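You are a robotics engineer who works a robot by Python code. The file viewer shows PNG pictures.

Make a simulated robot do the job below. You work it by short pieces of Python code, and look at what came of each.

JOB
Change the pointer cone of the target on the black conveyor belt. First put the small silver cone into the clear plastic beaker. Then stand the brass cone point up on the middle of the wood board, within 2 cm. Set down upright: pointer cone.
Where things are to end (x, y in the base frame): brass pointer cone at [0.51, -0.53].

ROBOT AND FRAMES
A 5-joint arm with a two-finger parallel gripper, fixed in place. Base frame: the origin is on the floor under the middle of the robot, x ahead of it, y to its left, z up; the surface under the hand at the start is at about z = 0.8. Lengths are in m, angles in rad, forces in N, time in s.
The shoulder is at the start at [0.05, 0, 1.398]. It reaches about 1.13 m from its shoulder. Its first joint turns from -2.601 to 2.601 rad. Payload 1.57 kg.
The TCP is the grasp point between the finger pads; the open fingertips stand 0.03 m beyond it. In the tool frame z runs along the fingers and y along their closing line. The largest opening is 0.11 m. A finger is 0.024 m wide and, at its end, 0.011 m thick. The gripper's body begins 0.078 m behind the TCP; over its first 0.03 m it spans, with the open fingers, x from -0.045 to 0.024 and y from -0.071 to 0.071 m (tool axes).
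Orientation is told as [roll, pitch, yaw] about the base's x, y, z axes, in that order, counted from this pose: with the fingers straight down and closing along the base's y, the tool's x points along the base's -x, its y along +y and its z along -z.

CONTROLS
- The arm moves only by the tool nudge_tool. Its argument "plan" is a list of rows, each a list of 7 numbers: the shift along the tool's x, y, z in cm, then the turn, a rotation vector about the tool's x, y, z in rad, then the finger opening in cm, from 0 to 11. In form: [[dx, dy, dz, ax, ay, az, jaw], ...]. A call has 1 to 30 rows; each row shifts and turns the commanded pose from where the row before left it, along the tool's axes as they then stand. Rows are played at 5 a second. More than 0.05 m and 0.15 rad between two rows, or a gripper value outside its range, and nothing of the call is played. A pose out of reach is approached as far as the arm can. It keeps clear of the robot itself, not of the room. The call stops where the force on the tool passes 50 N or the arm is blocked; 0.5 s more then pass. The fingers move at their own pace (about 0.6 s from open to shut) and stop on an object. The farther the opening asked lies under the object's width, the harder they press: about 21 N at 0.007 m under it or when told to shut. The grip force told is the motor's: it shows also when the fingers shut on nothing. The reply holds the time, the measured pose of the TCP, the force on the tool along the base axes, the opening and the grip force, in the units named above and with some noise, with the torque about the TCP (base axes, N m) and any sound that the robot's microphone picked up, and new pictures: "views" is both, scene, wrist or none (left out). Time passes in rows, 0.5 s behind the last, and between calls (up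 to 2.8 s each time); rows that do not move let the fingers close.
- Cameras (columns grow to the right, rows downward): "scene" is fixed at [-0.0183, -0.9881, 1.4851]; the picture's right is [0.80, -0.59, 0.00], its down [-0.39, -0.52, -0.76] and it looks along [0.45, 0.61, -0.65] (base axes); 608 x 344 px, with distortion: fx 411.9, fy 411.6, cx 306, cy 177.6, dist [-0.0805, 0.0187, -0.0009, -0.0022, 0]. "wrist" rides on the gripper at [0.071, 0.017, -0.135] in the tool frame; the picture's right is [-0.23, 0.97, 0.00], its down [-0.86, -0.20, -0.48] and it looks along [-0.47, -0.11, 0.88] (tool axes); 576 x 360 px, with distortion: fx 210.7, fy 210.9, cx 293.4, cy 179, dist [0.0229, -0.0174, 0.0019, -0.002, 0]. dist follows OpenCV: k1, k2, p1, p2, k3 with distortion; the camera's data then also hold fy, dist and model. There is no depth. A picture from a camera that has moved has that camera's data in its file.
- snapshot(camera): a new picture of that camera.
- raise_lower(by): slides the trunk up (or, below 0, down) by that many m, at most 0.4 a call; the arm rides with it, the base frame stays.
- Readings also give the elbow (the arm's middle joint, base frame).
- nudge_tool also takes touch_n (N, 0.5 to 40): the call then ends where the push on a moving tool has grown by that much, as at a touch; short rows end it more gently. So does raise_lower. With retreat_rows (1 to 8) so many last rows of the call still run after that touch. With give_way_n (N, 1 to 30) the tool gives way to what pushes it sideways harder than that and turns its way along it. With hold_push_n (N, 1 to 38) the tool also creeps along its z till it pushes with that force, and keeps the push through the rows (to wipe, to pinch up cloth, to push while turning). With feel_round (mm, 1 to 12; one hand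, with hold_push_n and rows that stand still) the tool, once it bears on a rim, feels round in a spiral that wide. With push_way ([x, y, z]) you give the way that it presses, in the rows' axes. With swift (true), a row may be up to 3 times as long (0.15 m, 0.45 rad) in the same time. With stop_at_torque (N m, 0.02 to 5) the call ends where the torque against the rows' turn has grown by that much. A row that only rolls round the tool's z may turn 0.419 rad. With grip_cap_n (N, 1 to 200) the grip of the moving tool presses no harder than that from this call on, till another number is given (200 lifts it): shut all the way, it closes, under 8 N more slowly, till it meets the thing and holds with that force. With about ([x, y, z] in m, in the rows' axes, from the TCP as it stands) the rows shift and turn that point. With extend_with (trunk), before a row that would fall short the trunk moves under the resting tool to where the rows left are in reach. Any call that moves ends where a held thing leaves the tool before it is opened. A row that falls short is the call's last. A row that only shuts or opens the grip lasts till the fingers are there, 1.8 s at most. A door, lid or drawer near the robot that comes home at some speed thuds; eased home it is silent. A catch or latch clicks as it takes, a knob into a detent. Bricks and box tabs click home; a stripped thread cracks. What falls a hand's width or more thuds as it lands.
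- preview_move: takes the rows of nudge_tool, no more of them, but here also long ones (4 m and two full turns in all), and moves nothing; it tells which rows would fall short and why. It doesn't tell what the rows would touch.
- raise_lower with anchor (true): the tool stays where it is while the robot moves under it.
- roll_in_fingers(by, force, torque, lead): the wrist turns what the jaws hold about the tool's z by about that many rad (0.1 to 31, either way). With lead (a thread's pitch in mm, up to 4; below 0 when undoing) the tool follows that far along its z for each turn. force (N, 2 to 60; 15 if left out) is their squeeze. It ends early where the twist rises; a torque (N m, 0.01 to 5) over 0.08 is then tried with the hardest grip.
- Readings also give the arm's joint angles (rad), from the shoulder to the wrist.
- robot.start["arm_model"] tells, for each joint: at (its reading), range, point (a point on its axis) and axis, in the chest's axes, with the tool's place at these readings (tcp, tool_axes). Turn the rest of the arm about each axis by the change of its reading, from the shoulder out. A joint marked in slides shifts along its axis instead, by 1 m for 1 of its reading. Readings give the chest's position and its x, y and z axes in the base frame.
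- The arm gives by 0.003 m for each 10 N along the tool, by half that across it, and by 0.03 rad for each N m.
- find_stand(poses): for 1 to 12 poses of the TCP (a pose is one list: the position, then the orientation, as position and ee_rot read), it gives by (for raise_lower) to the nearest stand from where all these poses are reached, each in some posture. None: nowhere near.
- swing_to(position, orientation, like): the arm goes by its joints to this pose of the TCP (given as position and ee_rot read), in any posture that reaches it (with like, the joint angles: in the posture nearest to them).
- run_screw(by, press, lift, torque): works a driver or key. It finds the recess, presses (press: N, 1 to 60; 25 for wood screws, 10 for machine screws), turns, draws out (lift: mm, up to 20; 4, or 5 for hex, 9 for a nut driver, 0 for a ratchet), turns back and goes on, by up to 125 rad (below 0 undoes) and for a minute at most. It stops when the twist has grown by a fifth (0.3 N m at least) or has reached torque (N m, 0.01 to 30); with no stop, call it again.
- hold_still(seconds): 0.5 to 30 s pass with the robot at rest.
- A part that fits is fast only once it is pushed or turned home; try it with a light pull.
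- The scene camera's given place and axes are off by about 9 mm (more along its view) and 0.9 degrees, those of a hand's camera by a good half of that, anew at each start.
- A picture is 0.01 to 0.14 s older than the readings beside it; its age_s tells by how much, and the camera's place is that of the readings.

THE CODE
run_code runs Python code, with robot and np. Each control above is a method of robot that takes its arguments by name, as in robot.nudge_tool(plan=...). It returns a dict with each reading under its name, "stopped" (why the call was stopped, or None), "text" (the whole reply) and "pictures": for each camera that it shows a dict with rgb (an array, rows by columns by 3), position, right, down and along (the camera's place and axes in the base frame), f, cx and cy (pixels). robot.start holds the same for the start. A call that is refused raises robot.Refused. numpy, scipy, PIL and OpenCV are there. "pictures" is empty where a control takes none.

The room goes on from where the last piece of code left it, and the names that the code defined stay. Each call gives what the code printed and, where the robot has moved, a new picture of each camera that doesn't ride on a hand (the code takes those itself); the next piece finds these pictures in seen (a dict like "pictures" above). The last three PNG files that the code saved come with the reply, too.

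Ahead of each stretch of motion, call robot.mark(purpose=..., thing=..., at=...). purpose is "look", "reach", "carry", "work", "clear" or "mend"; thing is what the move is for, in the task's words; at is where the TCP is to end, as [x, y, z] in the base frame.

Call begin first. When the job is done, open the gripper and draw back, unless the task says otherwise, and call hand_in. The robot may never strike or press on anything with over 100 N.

Request:
begin()

```text
The code runs in /workdir/runs/start0.
t: 0.0
position: [0.4557, -0.3747, 1.1611]
ee_rot: [0.0, 0.0, 0.001]
ft_force: [0.2, 0.6, -0.1]
torque: [-0.01, -0.01, 0.0]
width: 0.1101
gripper_force: 0.1
joint angles: [0.747, 0.0, 0.0, 0.031, 0.0, -1.571, -0.747]
elbow: [0.3831, -0.3054, 1.3989]
trunk travel left (down, up): [-0.893, 0.077]
chest position: [0.0005, -0.0003, 1.3969]
chest axes: [[1.0, 0.0, 0.0], [0.0, 1.0, 0.0], [0.0, 0.0, 1.0]]
at 0 s; pictures: scene
```

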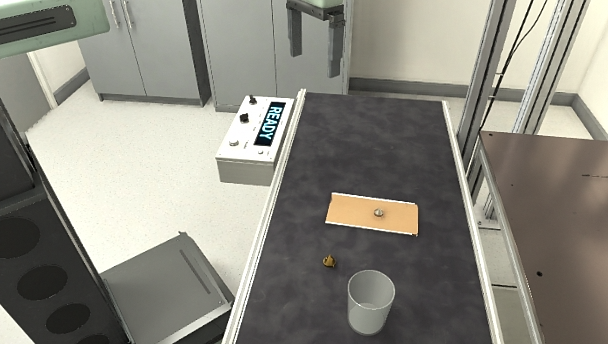

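```python
import numpy as np, cv2
from PIL import Image
print({k:v for k,v in robot.start.items() if k not in('pictures','text')})
s=robot.snapshot(camera='scene'); w=robot.snapshot(camera='wrist')
print(s['text']); 
S=s['pictures']['scene']; W=w['pictures']['wrist']
print({k:v for k,v in S.items() if k!='rgb'});print({k:v for k,v in W.items() if k!='rgb'})
Image.fromarray(S['rgb']).crop((290,170,450,344)).resize((960,1044),Image.BICUBIC).save('s.png')
Image.fromarray(W['rgb']).resize((1152,720),Image.BICUBIC).save('w.png')
```

```text
{'stopped': None, 't': 0.0, 'position': [0.4557, -0.3747, 1.1611], 'ee_rot': [0.0, 0.0, 0.001], 'ft_force': [0.2, 0.6, -0.1], 'torque': [-0.01, -0.01, 0.0], 'width': 0.1101, 'gripper_force': 0.1, 'joint angles': [0.747, 0.0, 0.0, 0.031, 0.0, -1.571, -0.747], 'elbow': [0.3831, -0.3054, 1.3989], 'trunk travel left (down, up)': [-0.893, 0.077], 'chest position': [0.0005, -0.0003, 1.3969], 'chest axes': [[1.0, 0.0, 0.0], [0.0, 1.0, 0.0], [0.0, 0.0, 1.0]], 'arm_model': {'at': [0.747, 0.00017, 0.0, 0.03194, 0.0, -1.5708, -0.747], 'range': [[-2.56563, 2.56563], [0.0, 0.0], [0.0, 0.0], [0.0, 0.38397], [-2.86234, 2.86234], [-2.00713, 2.00713], [-3.00197, 3.00197]], 'point': [[0.05, 0.0, -0.1098], [0.05, 0.0, 0.0002], [0.3435, -0.2718, 0.0002], [0.3816, -0.3071, 0.0002], [0.3816, -0.3071, 0.0002], [0.455, -0.3751, 0.0002], [0.455, -0.3751, -0.0648]], 'axis': [[0.0, 0.0, -1.0], [0.0, 0.0, 0.0], [0.0, 0.0, 0.0], [0.7337, -0.6795, 0.0], [0.7337, -0.6795, 0.0], [-0.6795, -0.7337, 0.0001], [0.0, 0.0, -1.0]], 'slides': [False, False, False, True, False, False, False], 'tcp': [0.455, -0.3751, -0.2378], 'tool_axes': [[-1.0, 0.0001, 0.0], [0.0001, 1.0, 0.0], [0.0, 0.0, -1.0]]}}
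taken
{'position': array([-0.0183, -0.9881,  1.4851]), 'right': array([ 0.804 , -0.5946,  0.    ]), 'down': array([-0.3861, -0.522 , -0.7606]), 'along': array([ 0.4523,  0.6115, -0.6492]), 'f': 411.9, 'cx': 306.0, 'cy': 177.6, 'fy': 411.6, 'dist': array([-0.0805,  0.0187, -0.0009, -0.0022,  0.    ]), 'model': 'radial', 'age_s': 0.049}
{'position': array([ 0.3841, -0.3599,  1.2957]), 'right': array([2.290e-01, 9.734e-01, 5.000e-04]), 'down': array([ 0.8541, -0.2011,  0.4797]), 'along': array([ 0.4669, -0.1094, -0.8775]), 'f': 210.7, 'cx': 293.4, 'cy': 179.0, 'fy': 210.9, 'dist': array([ 0.0229, -0.0174,  0.0019, -0.002 ,  0.    ]), 'model': 'radial', 'age_s': 0.049}
at 0 s; pictures: s.png, w.png
```

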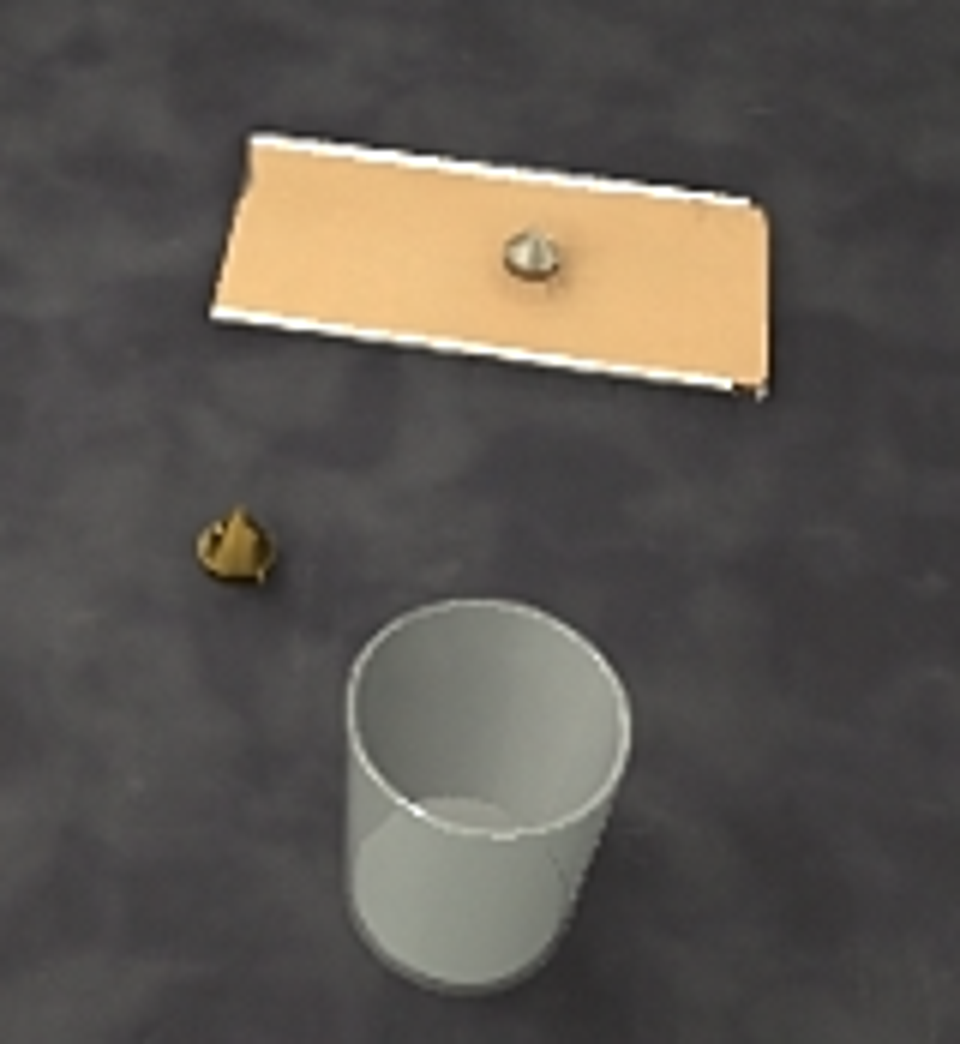

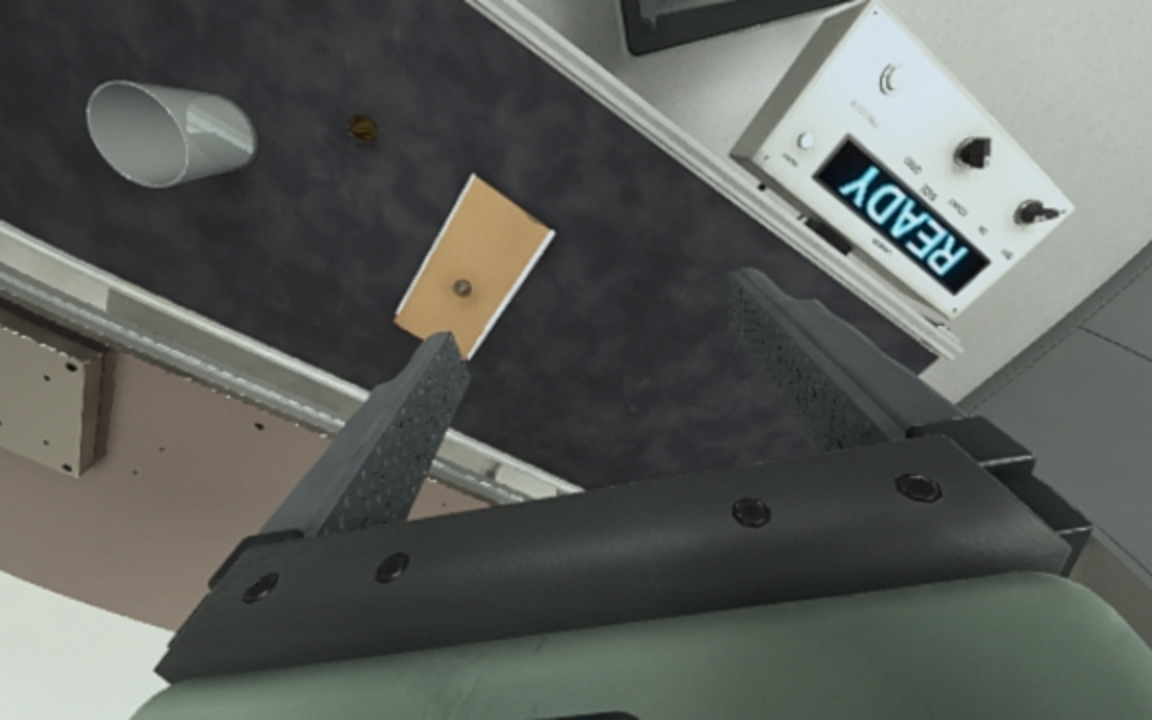

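```python
def K(c): return np.array([[c['f'],0,c['cx']],[0,c['fy'],c['cy']],[0,0,1.]])
def ray(c,u,v):
    p=cv2.undistortPoints(np.array([[[u,v]]],float),K(c),np.array(c['dist']))[0,0]
    d=p[0]*np.array(c['right'])+p[1]*np.array(c['down'])+np.array(c['along'])
    return np.array(c['position']),d/np.linalg.norm(d)
def onz(c,u,v,z):
    o,d=ray(c,u,v); return o+d*(z-o[2])/d[2]
def proj(c,P):
    P=np.atleast_2d(P)-np.array(c['position'])
    R=np.array([c['right'],c['down'],c['along']])
    return cv2.projectPoints((P@R.T),np.zeros(3),np.zeros(3),K(c),np.array(c['dist']))[0][:,0]
def tri(*obs):
    A=np.zeros((3,3));b=np.zeros(3);rs=[]
    for c,u,v in obs:
        o,d=ray(c,u,v);M=np.eye(3)-np.outer(d,d);A+=M;b+=M@o;rs.append((o,M))
    p=np.linalg.solve(A,b)
    return p,[round(float(np.linalg.norm(M@(p-o))),4) for o,M in rs]
def crop(c,box,k,name):
    im=Image.fromarray(c['rgb']).crop(box); im.resize((im.width*k,im.height*k),Image.BICUBIC).save(name)
np.set_printoptions(precision=4,suppress=True)
sc=lambda x,y:(290+(x+.5)/6-.5,170+(y+.5)/6-.5)
wc=lambda x,y:((x+.5)/2-.5,(y+.5)/2-.5)
for n,a,b in [('silver',(533,257),(462,288)),('brass',(236,548),(362,128)),('c1',(211,317),(473,174)),('c2',(251,136),(554,232)),('c3',(766,397),(395,320)),('rim',(489,716),(137,133))]:
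    print(n,tri((S,*sc(*a)),(W,*wc(*b))),onz(S,*sc(*a),.8),onz(W,*wc(*b),.8))
def avg(cam,n=8):
    ps=[robot.snapshot(camera=cam)['pictures'][cam] for i in range(n)]
    c=dict(ps[-1]); c['rgb']=np.mean([p['rgb'].astype(float) for p in ps],0).round().astype(np.uint8); return c
S0=avg('scene');W0=avg('wrist')
crop(S0,(360,195,400,230),24,'a.png');crop(S0,(310,243,350,278),24,'b.png');crop(W0,(30,30,290,190),5,'c.png')
print(robot.preview_move(plan=[[-5,-15,25,0,0,0,5]])['text'])
```

```text
silver (array([ 0.5164, -0.5472,  0.8043]), [0.0007, 0.0007]) [ 0.5206 -0.5446  0.8   ] [ 0.5169 -0.5484  0.8   ]
brass (array([ 0.3351, -0.5854,  0.8015]), [0.003, 0.003]) [ 0.3386 -0.5857  0.8   ] [ 0.3325 -0.5844  0.8   ]
c1 (array([ 0.4005, -0.4913,  0.7964]), [0.0016, 0.0016]) [ 0.3999 -0.4946  0.8   ] [ 0.399  -0.4895  0.8   ]
c2 (array([ 0.4787, -0.4215,  0.7963]), [0.0003, 0.0003]) [ 0.4763 -0.4247  0.8   ] [ 0.4777 -0.4209  0.8   ]
c3 (array([ 0.5392, -0.6481,  0.7982]), [0.0012, 0.0012]) [ 0.5391 -0.6491  0.8   ] [ 0.5375 -0.6463  0.8   ]
rim (array([ 0.3043, -0.7291,  0.8956]), [0.0044, 0.0044]) [ 0.3617 -0.689   0.8   ] [ 0.2809 -0.8134  0.8   ]
would fall short: row 1 (row 1: the arm can't take that pose from this posture; short by 0.295 m and 0.0 rad; the last pose is in reach with the trunk moved by -0.25 m; with extend_with the robot looks for a place from which the rows are in reach)
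at 0 s; pictures: scene, a.png, b.png, c.png
```

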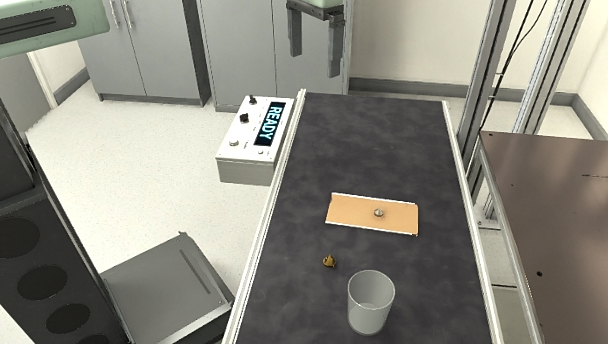

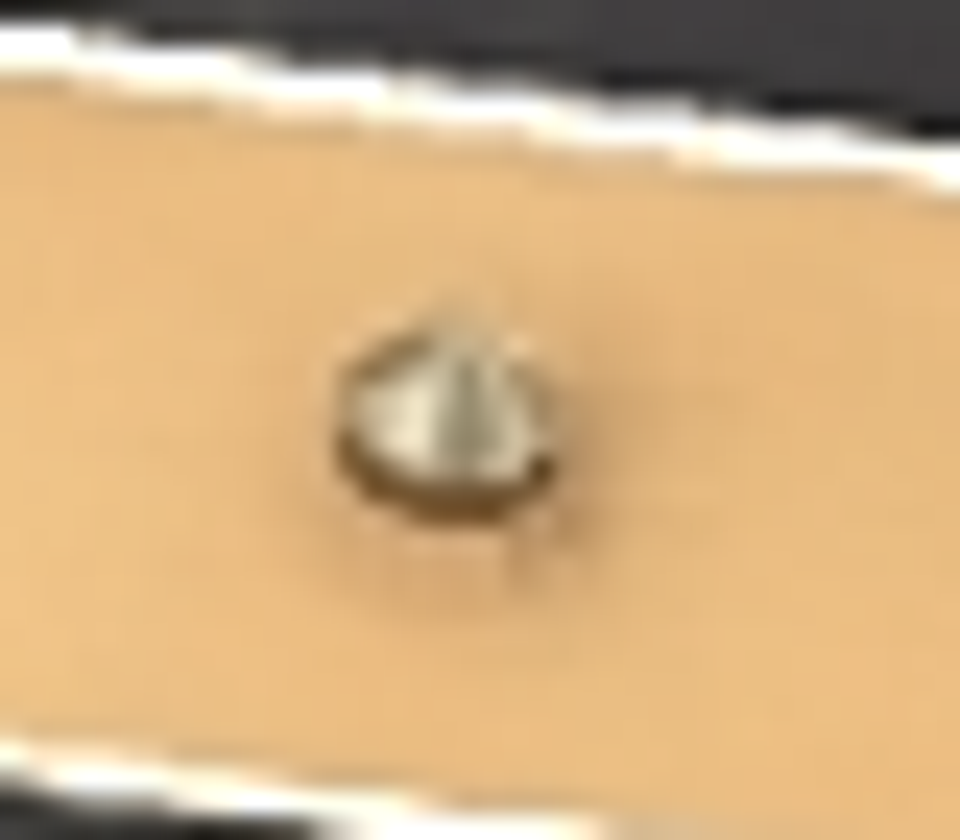

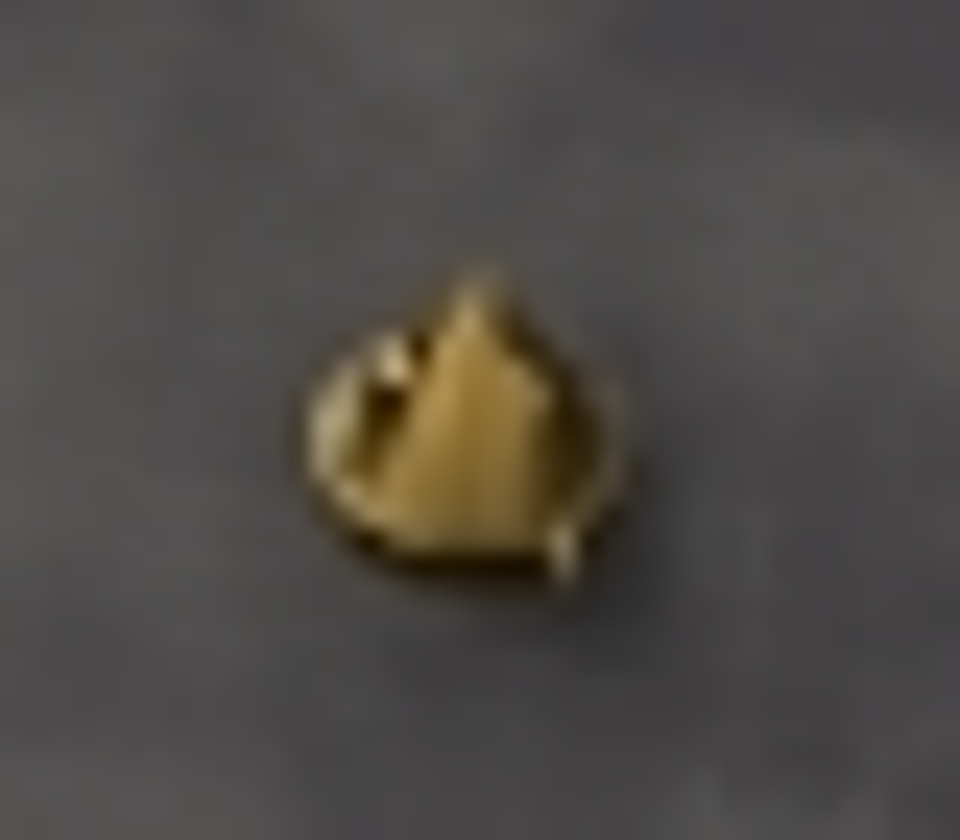

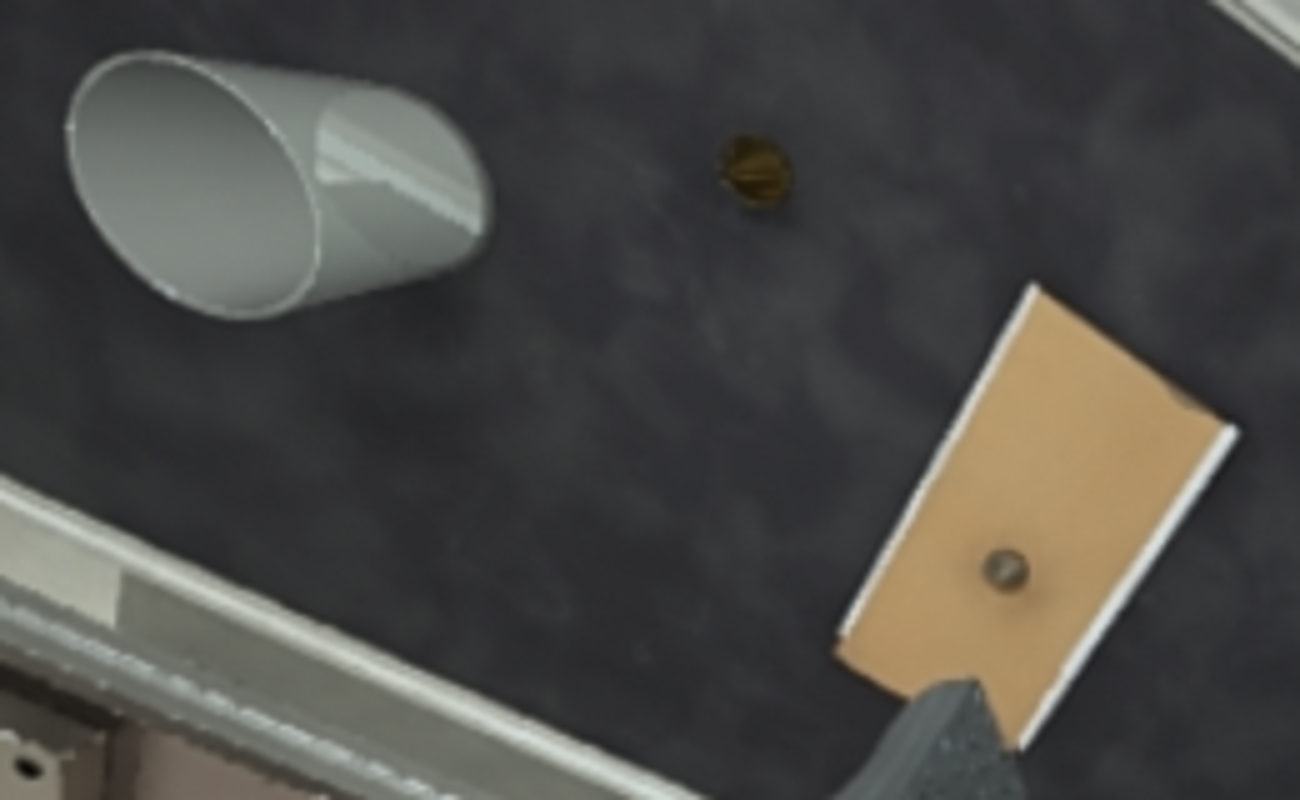

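```python
for p in ([0,0,0.3,0,0,0,5],[0,0,1,0,0,0,5],[0,0,3,0,0,0,5],[0,0,6,0,0,0,5],[0,0,-3,0,0,0,5],[-6,-17,0,0,0,0,5],[-6,-17,0,0,0,0.8,5]):
    print(p,robot.preview_move(plan=[p])['text'])
print(robot.find_stand(poses=[[0.516,-0.547,0.84,0,0,0]]))
from scipy.optimize import least_squares
rimS=[sc(*p) for p in [(350,705),(365,655),(420,612),(480,601),(540,614),(600,660),(628,725),(610,785),(560,825),(500,836),(418,811),(370,765)]]
wc5=lambda x,y:(30+(x+.5)/5-.5,30+(y+.5)/5-.5)
rimW=[wc5(*p) for p in [(70,128),(90,75),(150,53),(210,73),(275,130),(318,220),(305,293),(245,318),(170,292),(100,220)]]
def fitc(c,pts,z):
    P=np.array([onz(c,*p,z)[:2] for p in pts])
    r=least_squares(lambda q:np.linalg.norm(P-q[:2],axis=1)-q[2],[*P.mean(0),.04]);return r.x,np.std(r.fun)
for z in (.88,.89,.9,.91,.92): print(z,fitc(S,rimS,z),fitc(W,rimW,z))
botS=[sc(*p) for p in [(347,900),(365,945),(410,982),(465,995),(520,980),(562,940)]]
botW=[wc5(*p) for p in [(400,92),(450,122),(483,165),(493,205),(482,243)]]
print(fitc(S,botS,.795),fitc(W,botW,.795))
```

```text
[0, 0, 0.3, 0, 0, 0, 5] every row is in reach
[0, 0, 1, 0, 0, 0, 5] would fall short: row 1 (row 1: the arm can't take that pose from this posture; short by 0.01 m and 0.0 rad; no clear posture reaches the last pose from here; with extend_with the robot looks for a place from which the rows are in reach)
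[0, 0, 3, 0, 0, 0, 5] would fall short: row 1 (row 1: the arm can't take that pose from this posture; short by 0.03 m and 0.0 rad; no clear posture reaches the last pose from here; with extend_with the robot looks for a place from which the rows are in reach)
[0, 0, 6, 0, 0, 0, 5] would fall short: row 1 (row 1: the arm can't take that pose from this posture; short by 0.06 m and 0.0 rad; no clear posture reaches the last pose from here; with extend_with the robot looks for a place from which the rows are in reach)
[0, 0, -3, 0, 0, 0, 5] would fall short: row 1 (row 1: the arm can't take that pose from this posture; short by 0.03 m and 0.0 rad; no clear posture reaches the last pose from here; with extend_with the robot looks for a place from which the rows are in reach)
[-6, -17, 0, 0, 0, 0, 5] every row is in reach
[-6, -17, 0, 0, 0, 0.8, 5] every row is in reach
{'stopped': None, 'text': 'by: None', 'by': None, 'pictures': {}}
0.88 (array([ 0.3179, -0.7233,  0.0399]), np.float64(0.0002223085457452263)) (array([ 0.2996, -0.7412,  0.0416]), np.float64(0.0006083814226017929))
0.89 (array([ 0.3123, -0.7277,  0.0393]), np.float64(0.00021863463159117595)) (array([ 0.3017, -0.732 ,  0.0406]), np.float64(0.0005937463150097384))
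0.9 (array([ 0.3068, -0.7321,  0.0386]), np.float64(0.0002149607174323808)) (array([ 0.3037, -0.7229,  0.0396]), np.float64(0.0005791112074176921))
0.91 (array([ 0.3012, -0.7365,  0.0379]), np.float64(0.00021128680327354304)) (array([ 0.3057, -0.7137,  0.0386]), np.float64(0.0005644760998256035))
0.92 (array([ 0.2956, -0.7408,  0.0373]), np.float64(0.00020761288911473445)) (array([ 0.3077, -0.7045,  0.0376]), np.float64(0.0005498409922335769))
(array([ 0.3122, -0.7283,  0.0346]), np.float64(0.00031085240343249387)) (array([ 0.3016, -0.7272,  0.0322]), np.float64(0.0002434704045206522))
at 0 s; pictures: scene
```

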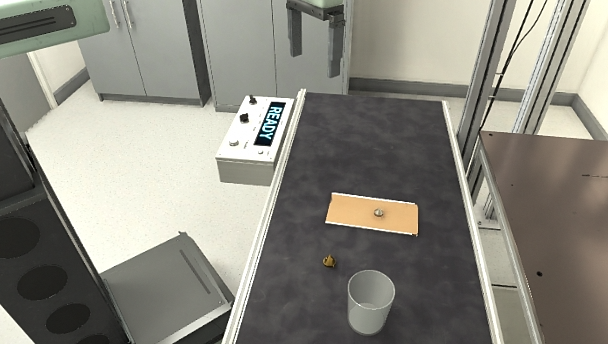

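```python
from scipy.spatial.transform import Rotation as Rot
R0=np.diag([-1.,1,-1])
last=robot.start
def show(r):
    global last; last=r
    print({k:r[k] for k in ('t','stopped','position','ee_rot','ft_force','width','gripper_force') if k in r}, [ (k,r[k]) for k in r if 'sound' in k])
def rows(xy,yaw,jaw,n=None,jaw0=None,step=0.025):
    p=np.array(last['position'][:2]);y0=YAW[0]
    d=np.array(xy)-p
    if n is None: n=int(max(2,np.ceil(np.linalg.norm(d)/step),np.ceil(abs(yaw-y0)/0.085)))
    s=0.5-0.5*np.cos(np.linspace(0,np.pi,n+1));out=[]
    for i in range(n):
        R=Rot.from_euler('z',y0+(yaw-y0)*s[i]).as_matrix()@R0
        t=R.T@np.array([*(d*(s[i+1]-s[i])),0])*100
        j=jaw if jaw0 is None else jaw0+(jaw-jaw0)*s[i+1]
        out.append([float(t[0]),float(t[1]),0.,0.,0.,float(-(yaw-y0)*(s[i+1]-s[i])),float(j)])
    return out
YAW=[0.0]
def go(xy,yaw,jaw,n=None,jaw0=None,step=0.025,**kw):
    r=robot.nudge_tool(plan=rows(xy,yaw,jaw,n,jaw0,step),**kw);YAW[0]=yaw;show(r);return r
def toz(z,**kw):
    r=robot.raise_lower(by=float(z-last['position'][2]),**kw);show(r);return r
pl=rows((0.5165,-0.5472),0.75,5)
t=robot.preview_move(plan=pl)['text'];print(t)
if 'every row' in t:
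    robot.mark(purpose='reach',thing='small silver cone',at=[0.5165,-0.5472,0.832])
    go((0.5165,-0.5472),0.75,5)
    W1=robot.snapshot(camera='wrist')['pictures']['wrist']
    toz(0.90)
    W2=avg('wrist',3)
    print(last['text'])
    crop(W1,(0,0,576,360),2,'a.png');crop(W2,(0,0,576,360),2,'b.png')
```

```text
every row is in reach
{'t': 2.3, 'stopped': None, 'position': [0.5152, -0.5469, 1.1596], 'ee_rot': [0.003, 0.002, 0.747], 'ft_force': [0.9, -0.2, 0.0], 'width': 0.0497, 'gripper_force': 0.0} []
{'t': 5.7, 'stopped': None, 'position': [0.5154, -0.5478, 0.9018], 'ee_rot': [0.002, 0.002, 0.745], 'ft_force': [-0.9, -0.9, -0.2], 'width': 0.0497, 'gripper_force': 0.1} []
t: 5.7
position: [0.5154, -0.5478, 0.9018]
ee_rot: [0.002, 0.002, 0.745]
ft_force: [-0.9, -0.9, -0.2]
torque: [0.0, -0.02, -0.01]
width: 0.0497
gripper_force: 0.1
joint angles: [0.866, 0.0, 0.0, 0.199, -0.002, -1.573, -1.611]
elbow: [0.4525, -0.4715, 1.1377]
trunk travel left (down, up): [-0.633, 0.337]
chest position: [-0.0004, 0.0008, 1.1389]
chest axes: [[1.0, 0.0, 0.0], [0.0, 1.0, 0.0], [0.0, 0.0, 1.0]]
at 6 s; pictures: scene, a.png, b.png
```

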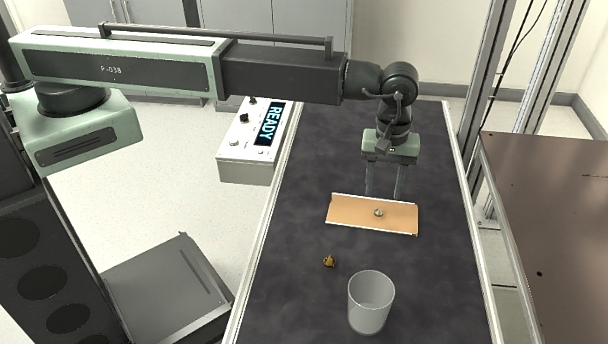

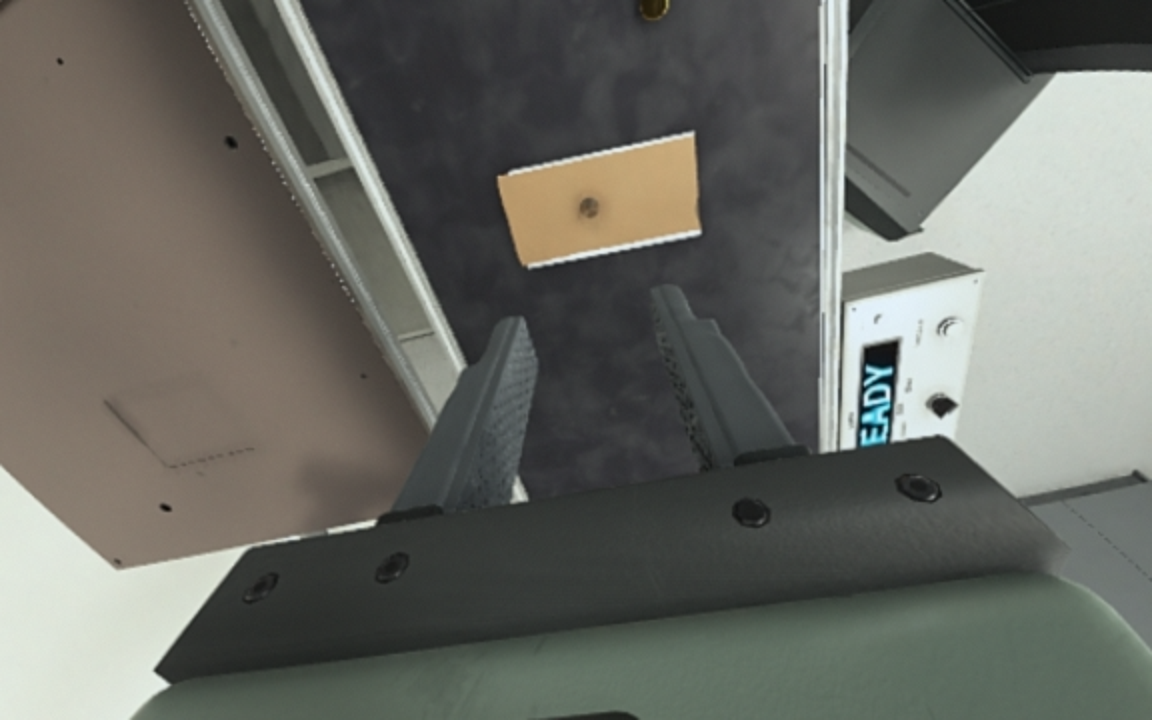

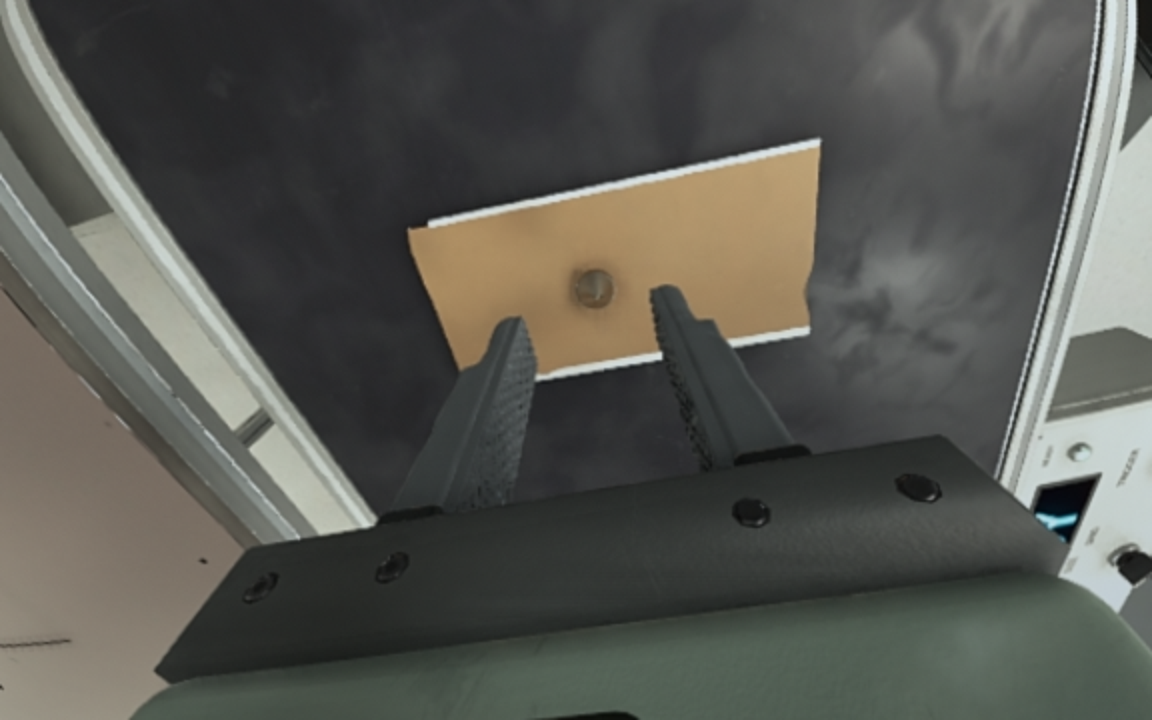

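```python
def avg(cam,n=8):
    ps=[robot.snapshot(camera=cam)['pictures'][cam] for i in range(n)]
    c=dict(ps[-1]); c['rgb']=np.mean([p['rgb'].astype(float) for p in ps],0).round().astype(np.uint8)
    for k in ('position','right','down','along'): c[k]=np.mean([p[k] for p in ps],0)
    c['sd']=np.std([p['position'] for p in ps],0)
    return c
W2=avg('wrist',6);S2=avg('scene',6);print(W2['position'],W2['sd'],W2['right'],W2['down'],W2['along'])
def toolpts(pts,r=None):
    r=r or last
    R=Rot.from_euler('xyz',r['ee_rot']).as_matrix()@R0
    return np.array(r['position'])+np.array(pts)@R.T
def cropm(c,box,k,name,P=None):
    im=Image.fromarray(c['rgb']).crop(box); a=np.array(im.resize((im.width*k,im.height*k),Image.BICUBIC))
    if P is not None:
        for u,v in proj(c,P):
            cv2.circle(a,(int(round((u-box[0]+.5)*k-.5)),int(round((v-box[1]+.5)*k-.5))),3,(255,0,0),-1)
    Image.fromarray(a).save(name)
def tips(r=None):
    w=(r or last)['width']/2
    return toolpts([[x,s*y,.03] for x in(-.012,.012) for y in (w,w+.011) for s in(-1,1)],r)
cropm(W2,(235,115,365,200),9,'a.png',tips());cropm(S2,(355,165,415,230),16,'b.png',tips());cropm(W1,(240,55,360,140),9,'c.png')
print(tri((W1,*wc(589,207)),(W2,*wc(594,288)),(W0,*wc(462,288))))
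print(tri((W2,*wc(594,288)),(S,*sc(533,255))))
print(tri((W1,*wc(695,131)),(W2,*wc(821,139)),(W0,*wc(473,174))))
print(tri((W1,*wc(702,235)),(W2,*wc(810,333)),(W0,*wc(555,232))))
print(tri((W1,*wc(498,177)),(W2,*wc(409,229)),(W0,*wc(394,321))))
```

```text
[ 0.453  -0.5837  1.0355] [0. 0. 0.] [-0.4942  0.8694  0.0014] [0.7647 0.4339 0.4764] [ 0.4135  0.2366 -0.8792]
(array([ 0.5141, -0.5431,  0.8156]), [0.0012, 0.0025, 0.0015])
(array([ 0.5233, -0.5403,  0.7962]), [0.0014, 0.0014])
(array([ 0.3992, -0.4861,  0.8112]), [0.0019, 0.0025, 0.0007])
(array([ 0.4772, -0.4182,  0.8112]), [0.0009, 0.002, 0.0014])
(array([ 0.5352, -0.6406,  0.8137]), [0.0008, 0.0015, 0.001])
at 6 s; pictures: a.png, b.png, c.png
```

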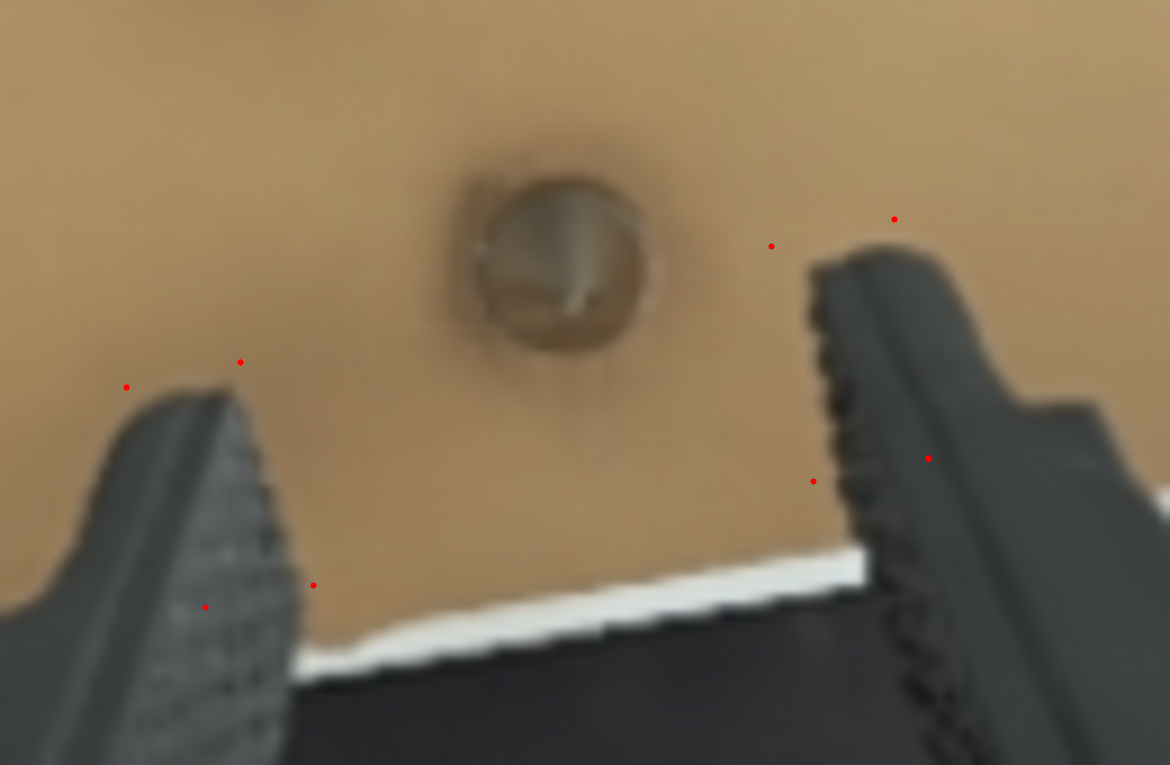

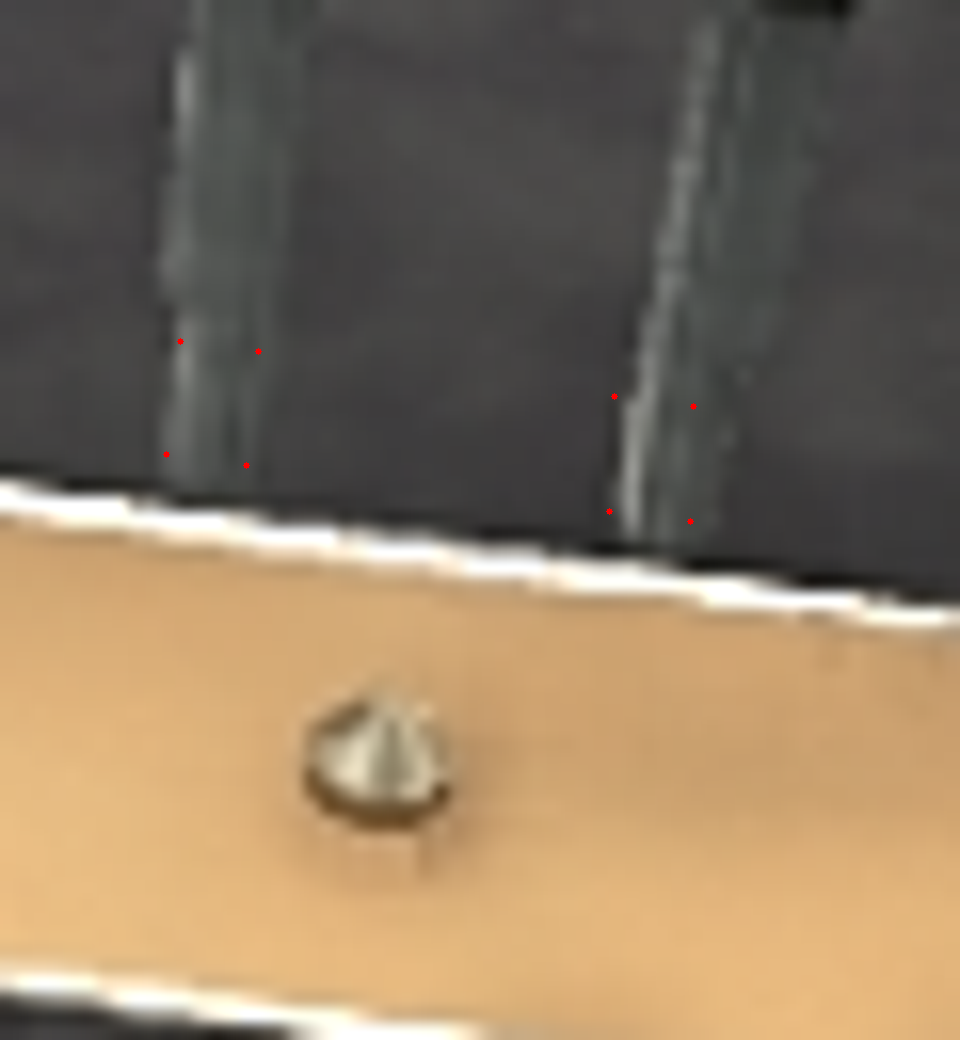

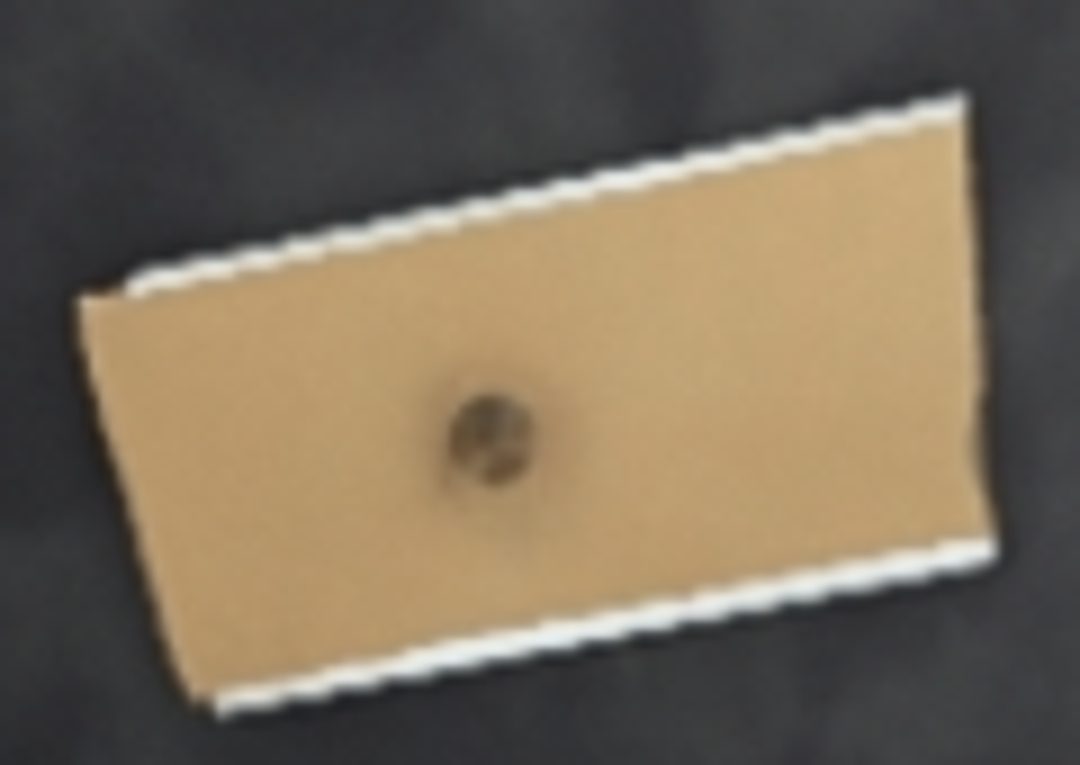

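```python
def sheet(items,name,h=10,k=14,cols=5):
    T=[]
    for c,u,v,lab in items:
        M=np.array([[1/k,0,u-(h*k-.5)/k],[0,1/k,v-(h*k-.5)/k]])
        a=cv2.warpAffine(c['rgb'],M,(2*h*k,2*h*k),flags=cv2.INTER_CUBIC|cv2.WARP_INVERSE_MAP)
        cv2.circle(a,(h*k,h*k),2,(255,0,0),-1);cv2.putText(a,lab,(3,15),0,.5,(0,255,0),1);a[-1]=0;a[:,-1]=0;T.append(a)
    while len(T)%cols:T.append(np.zeros_like(T[0]))
    Image.fromarray(np.vstack([np.hstack(T[i:i+cols]) for i in range(0,len(T),cols)])).save(name)
cc=lambda o,k:(lambda x,y:(o[0]+(x+.5)/k-.5,o[1]+(y+.5)/k-.5))
w1=cc((240,55),9);w2=cc((235,115),9);s2=cc((355,165),16)
cams=dict(S=S0,S2=S2,W0=W0,W1=W1,W2=W2)
obs={'c1':dict(S=sc(210,319),W0=wc5(1033,283),W1=w1(965,92),W2=wc(821,139)),
'c2':dict(S=sc(251,134),W0=wc5(1241,430),W1=w1(998,558),W2=wc(810,333)),
'e3':dict(S=sc(733,390),W0=wc5(838,636),W1=w1(126,278),W2=wc(428,220)),
'e4':dict(S=sc(750,198),W0=wc5(1022,750),W1=w1(218,720)),
'sil':dict(S=s2(378,757),W0=wc5(1006,570),W1=w1(492,440),W2=w2(568,265))}
sheet([(cams[c],*p,n+c) for n,o in obs.items() for c,p in o.items()],'a.png')
cropm(S0,(275,15,355,85),13,'b.png',tips(robot.start))
cropm(W0,(180,115,420,215),5,'c.png',tips(robot.start))
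```

```text
at 6 s; pictures: a.png, b.png, c.png
```

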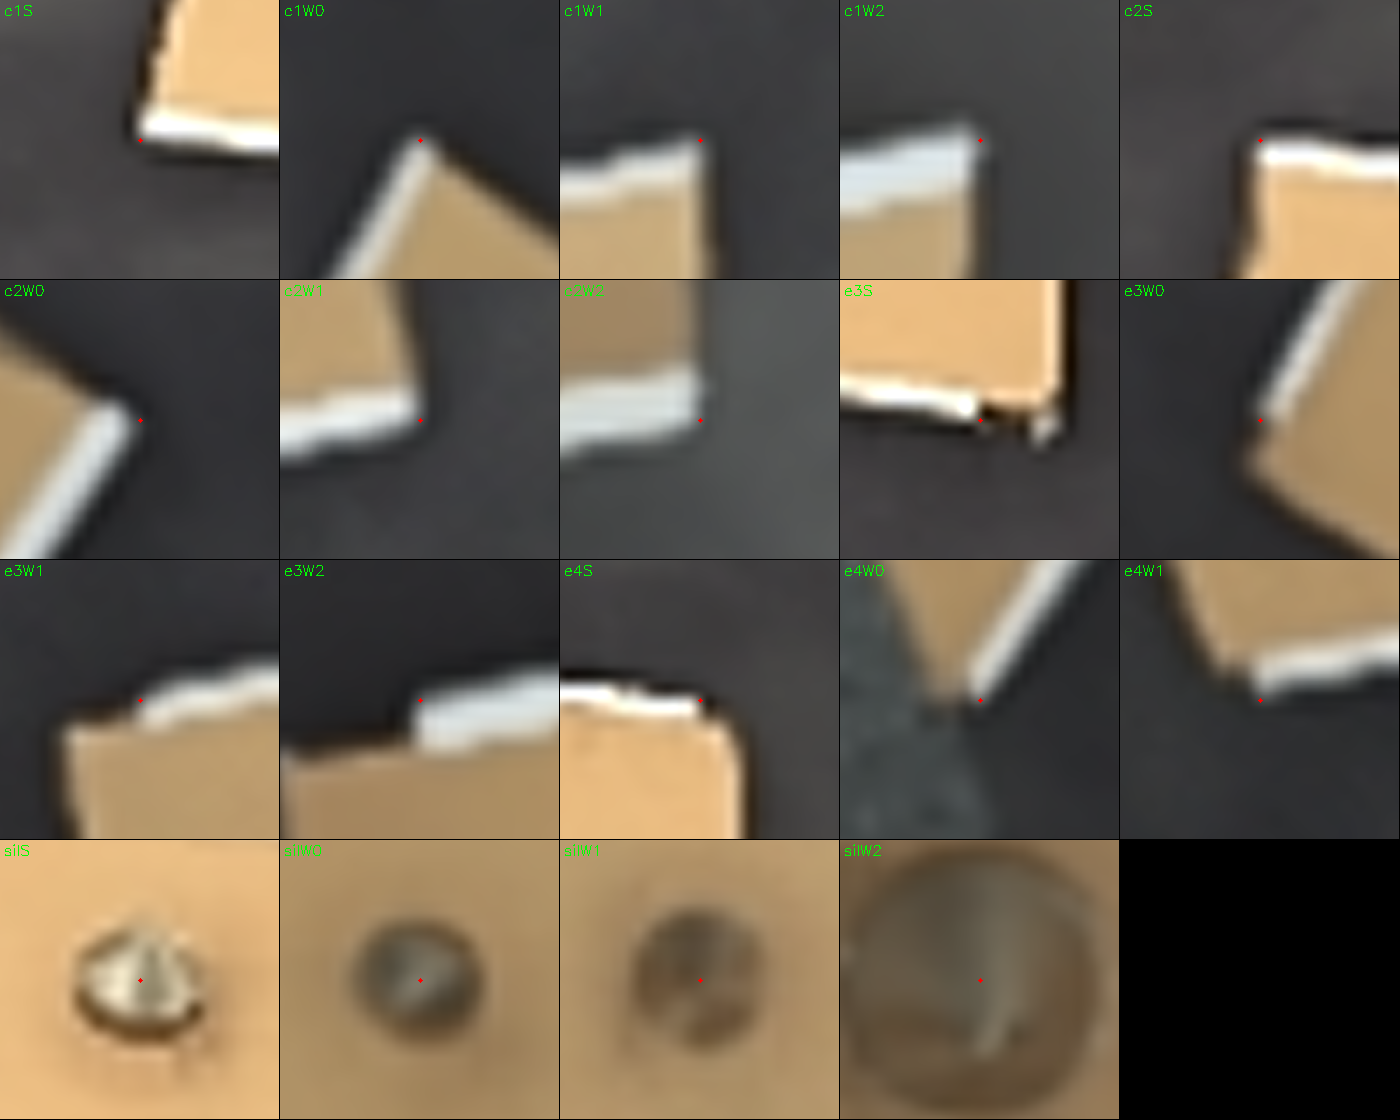

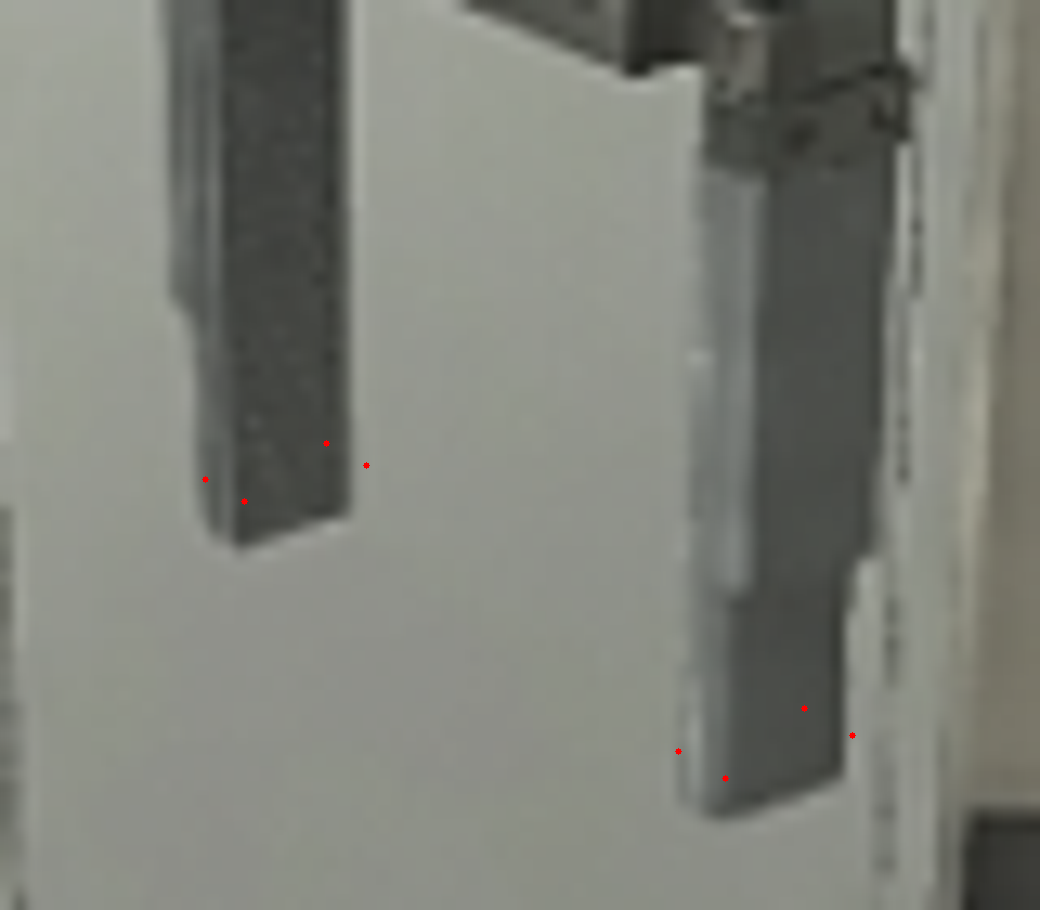

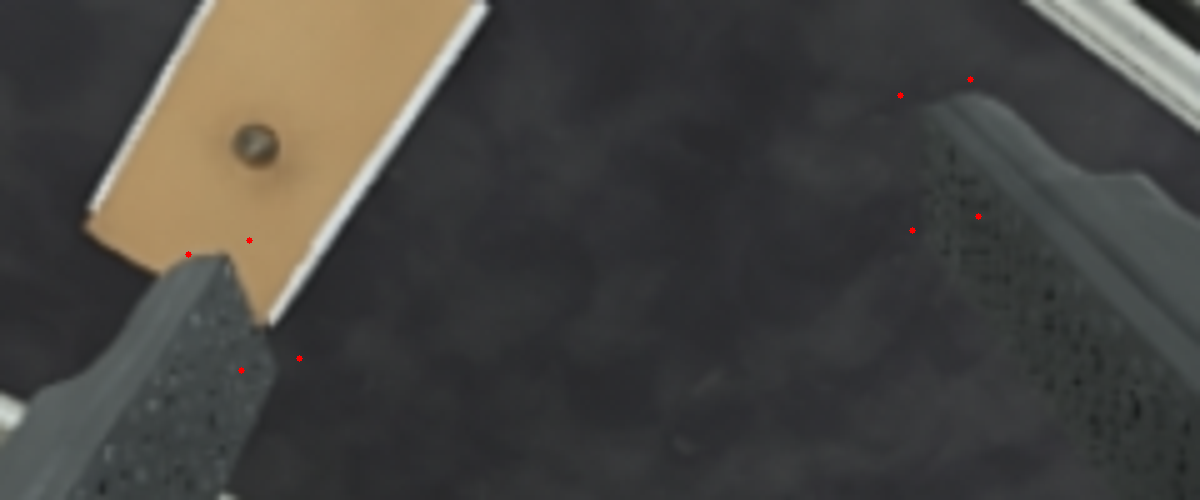

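```python
def adj(n,c,du,dv): obs[n][c]=(obs[n][c][0]+du,obs[n][c][1]+dv)
adj('c1','W2',0,-1.0);adj('c2','W0',-.4,-.1);adj('e3','W2',-.6,0);adj('e3','W1',-.3,0);adj('e4','W1',-.3,-.2);adj('c2','W2',0,.2);adj('c1','W1',.3,0);adj('c2','S',-.3,0)
sb=cc((275,15),13);w0=cc((180,115),5)
r2=dict(last);r2['position']=[0.5154,-0.5475,0.901]
r0=dict(robot.start);r0['position']=[0.4553,-0.375,1.1605]
# finger obs: cam, reading, xsign, ysign, pixel
fo=[('S',r0,1,1,sb(238,550),.5),('S',r0,-1,1,sb(351,515),.5),('S',r0,1,-1,sb(680,802),1),
    ('S2',r2,1,1,s2(250,497),1),('S2',r2,1,-1,s2(620,540),1),
    ('W0',r0,1,-1,w0(228,253),.7),('W0',r0,-1,-1,w0(276,372),1),('W0',r0,1,1,w0(917,107),1),
    ('W2',r2,1,-1,w2(232,386),.7),('W2',r2,1,1,w2(810,268),.7),('W2',r2,-1,-1,w2(303,600),1.5)]
obs['rimc']={'S':tuple(proj(S,[0.3068,-0.7321,.9])[0]),'W0':tuple(proj(W,[0.3037,-0.7229,.9])[0])}
obs['brass']={'S':cc((310,243),24)(465,450),'W0':wc5(758,172)}
def corr(c,q):
    R=np.array([c['right'],c['down'],c['along']]).T
    R2=R@Rot.from_rotvec(q[3:6]).as_matrix();d=dict(c)
    d['position']=np.array(c['position'])+R@q[:3];d['right'],d['down'],d['along']=R2.T;return d
def solve():
    names=list(obs);wn=[c for c in cams if c[0]=='W']
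    def unpack(x):
        C={n:corr(c,x[:6] if n[0]=='S' else x[6:12]+x[14+6*wn.index(n):20+6*wn.index(n)]) for n,c in cams.items()}
        return C,x[14+6*len(wn):].reshape(-1,3)
    def f(x):
        C,P=unpack(x);r=[x[:3]/.007,x[3:6]/.01,x[6:9]/.004,x[9:12]/.006,x[12:14]/np.array([.002,.001]),x[14:14+6*len(wn)]/np.tile([.0006]*3+[.002]*3,len(wn))]
        for n,p in zip(names,P):
            for c,uv in obs[n].items(): r.append((proj(C[c],p)[0]-uv)/.4)
        for c,rd,sx,sy,uv,sd in fo:
            r.append((proj(C[c],toolpts([[sx*(.012+x[13]),sy*(rd['width']/2+x[12]),.03]],rd))[0]-uv)/sd)
        r.append((P[:4,2]-P[:4,2].mean())/.0007)
        return np.concatenate(r)
    x0=np.r_[np.zeros(14+6*len(wn)),np.concatenate([tri(*[(cams[c],*uv) for c,uv in obs[n].items()])[0] for n in names])]
    r=least_squares(f,x0,x_scale=.001);C,P=unpack(r.x)
    sd=np.sqrt(np.diag(np.linalg.inv(r.jac.T@r.jac)))[14+6*len(wn):].reshape(-1,3)
    print('cost',r.cost,len(r.fun)-len(x0),r.x[:14])
    for n,p,s_ in zip(names,P,sd):print(n,p,s_)
    return r.x,C,dict(zip(names,P))
X,C,P=solve()
```

```text
cost 13.240452036930133 51 [-0.0049 -0.0021 -0.0012  0.0055  0.0034  0.0114 -0.0013 -0.0036  0.0053
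 -0.0063  0.005  -0.009   0.0014 -0.0003]
c1 [ 0.4007 -0.4873  0.8031] [0.0009 0.0009 0.0017]
c2 [ 0.4788 -0.4177  0.8034] [0.0009 0.001  0.0017]
e3 [ 0.5312 -0.6353  0.8035] [0.0009 0.0008 0.0018]
e4 [ 0.614  -0.5701  0.8036] [0.0011 0.001  0.0018]
sil [ 0.5174 -0.5422  0.8087] [0.0009 0.0007 0.002 ]
rimc [ 0.3096 -0.723   0.8944] [0.0012 0.0015 0.0021]
brass [ 0.3384 -0.58    0.803 ] [0.001  0.0012 0.0021]
at 6 s; pictures: none, as the robot has not moved
```

```python
robot.mark(purpose='reach',thing='small silver cone',at=[0.5174,-0.5422,0.835])
last=r2
go((0.5176,-0.5422),0.75,4.2,n=2)
last['position'][2]=(last['position'][2]+0.901)/2
toz(0.835,touch_n=3)
print(last['text'])
r3=dict(last)
W3=avg('wrist',4);S3=avg('scene',6)
cropm(corr(W3,X[6:12]),(235,115,365,200),9,'a.png',np.vstack([tips(),P['sil']]));cropm(corr(S3,X[:6]),(350,180,410,235),16,'b.png',tips());crop(W3,(0,0,576,360),2,'c.png')
```

```text
{'t': 6.7, 'stopped': None, 'position': [0.5167, -0.5418, 0.9013], 'ee_rot': [0.002, 0.002, 0.745], 'ft_force': [-0.6, 0.2, -0.9], 'width': 0.042, 'gripper_force': 0.0} []
{'t': 11.7, 'stopped': 'the force on the tool changed by as much as was asked; the commanded pose is now the measured one', 'position': [0.5185, -0.5417, 0.8341], 'ee_rot': [0.001, 0.001, 0.746], 'ft_force': [-0.3, -0.4, 8.3], 'width': 0.0419, 'gripper_force': 0.2} []
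t: 11.7
position: [0.5185, -0.5417, 0.8341]
ee_rot: [0.001, 0.001, 0.746]
ft_force: [-0.3, -0.4, 8.3]
torque: [-0.03, -0.07, -0.05]
width: 0.0419
gripper_force: 0.2
joint angles: [0.859, 0.0, 0.0, 0.195, 0.0, -1.571, -1.604]
elbow: [0.454, -0.4656, 1.0708]
trunk travel left (down, up): [-0.568, 0.402]
chest position: [-0.0002, 0.0006, 1.0721]
chest axes: [[1.0, 0.0, 0.0003], [0.0, 1.0, -0.0003], [-0.0003, 0.0003, 1.0]]
stopped: the force on the tool changed by as much as was asked; the commanded pose is now the measured one
at 12 s; pictures: scene, a.png, b.png, c.png
```

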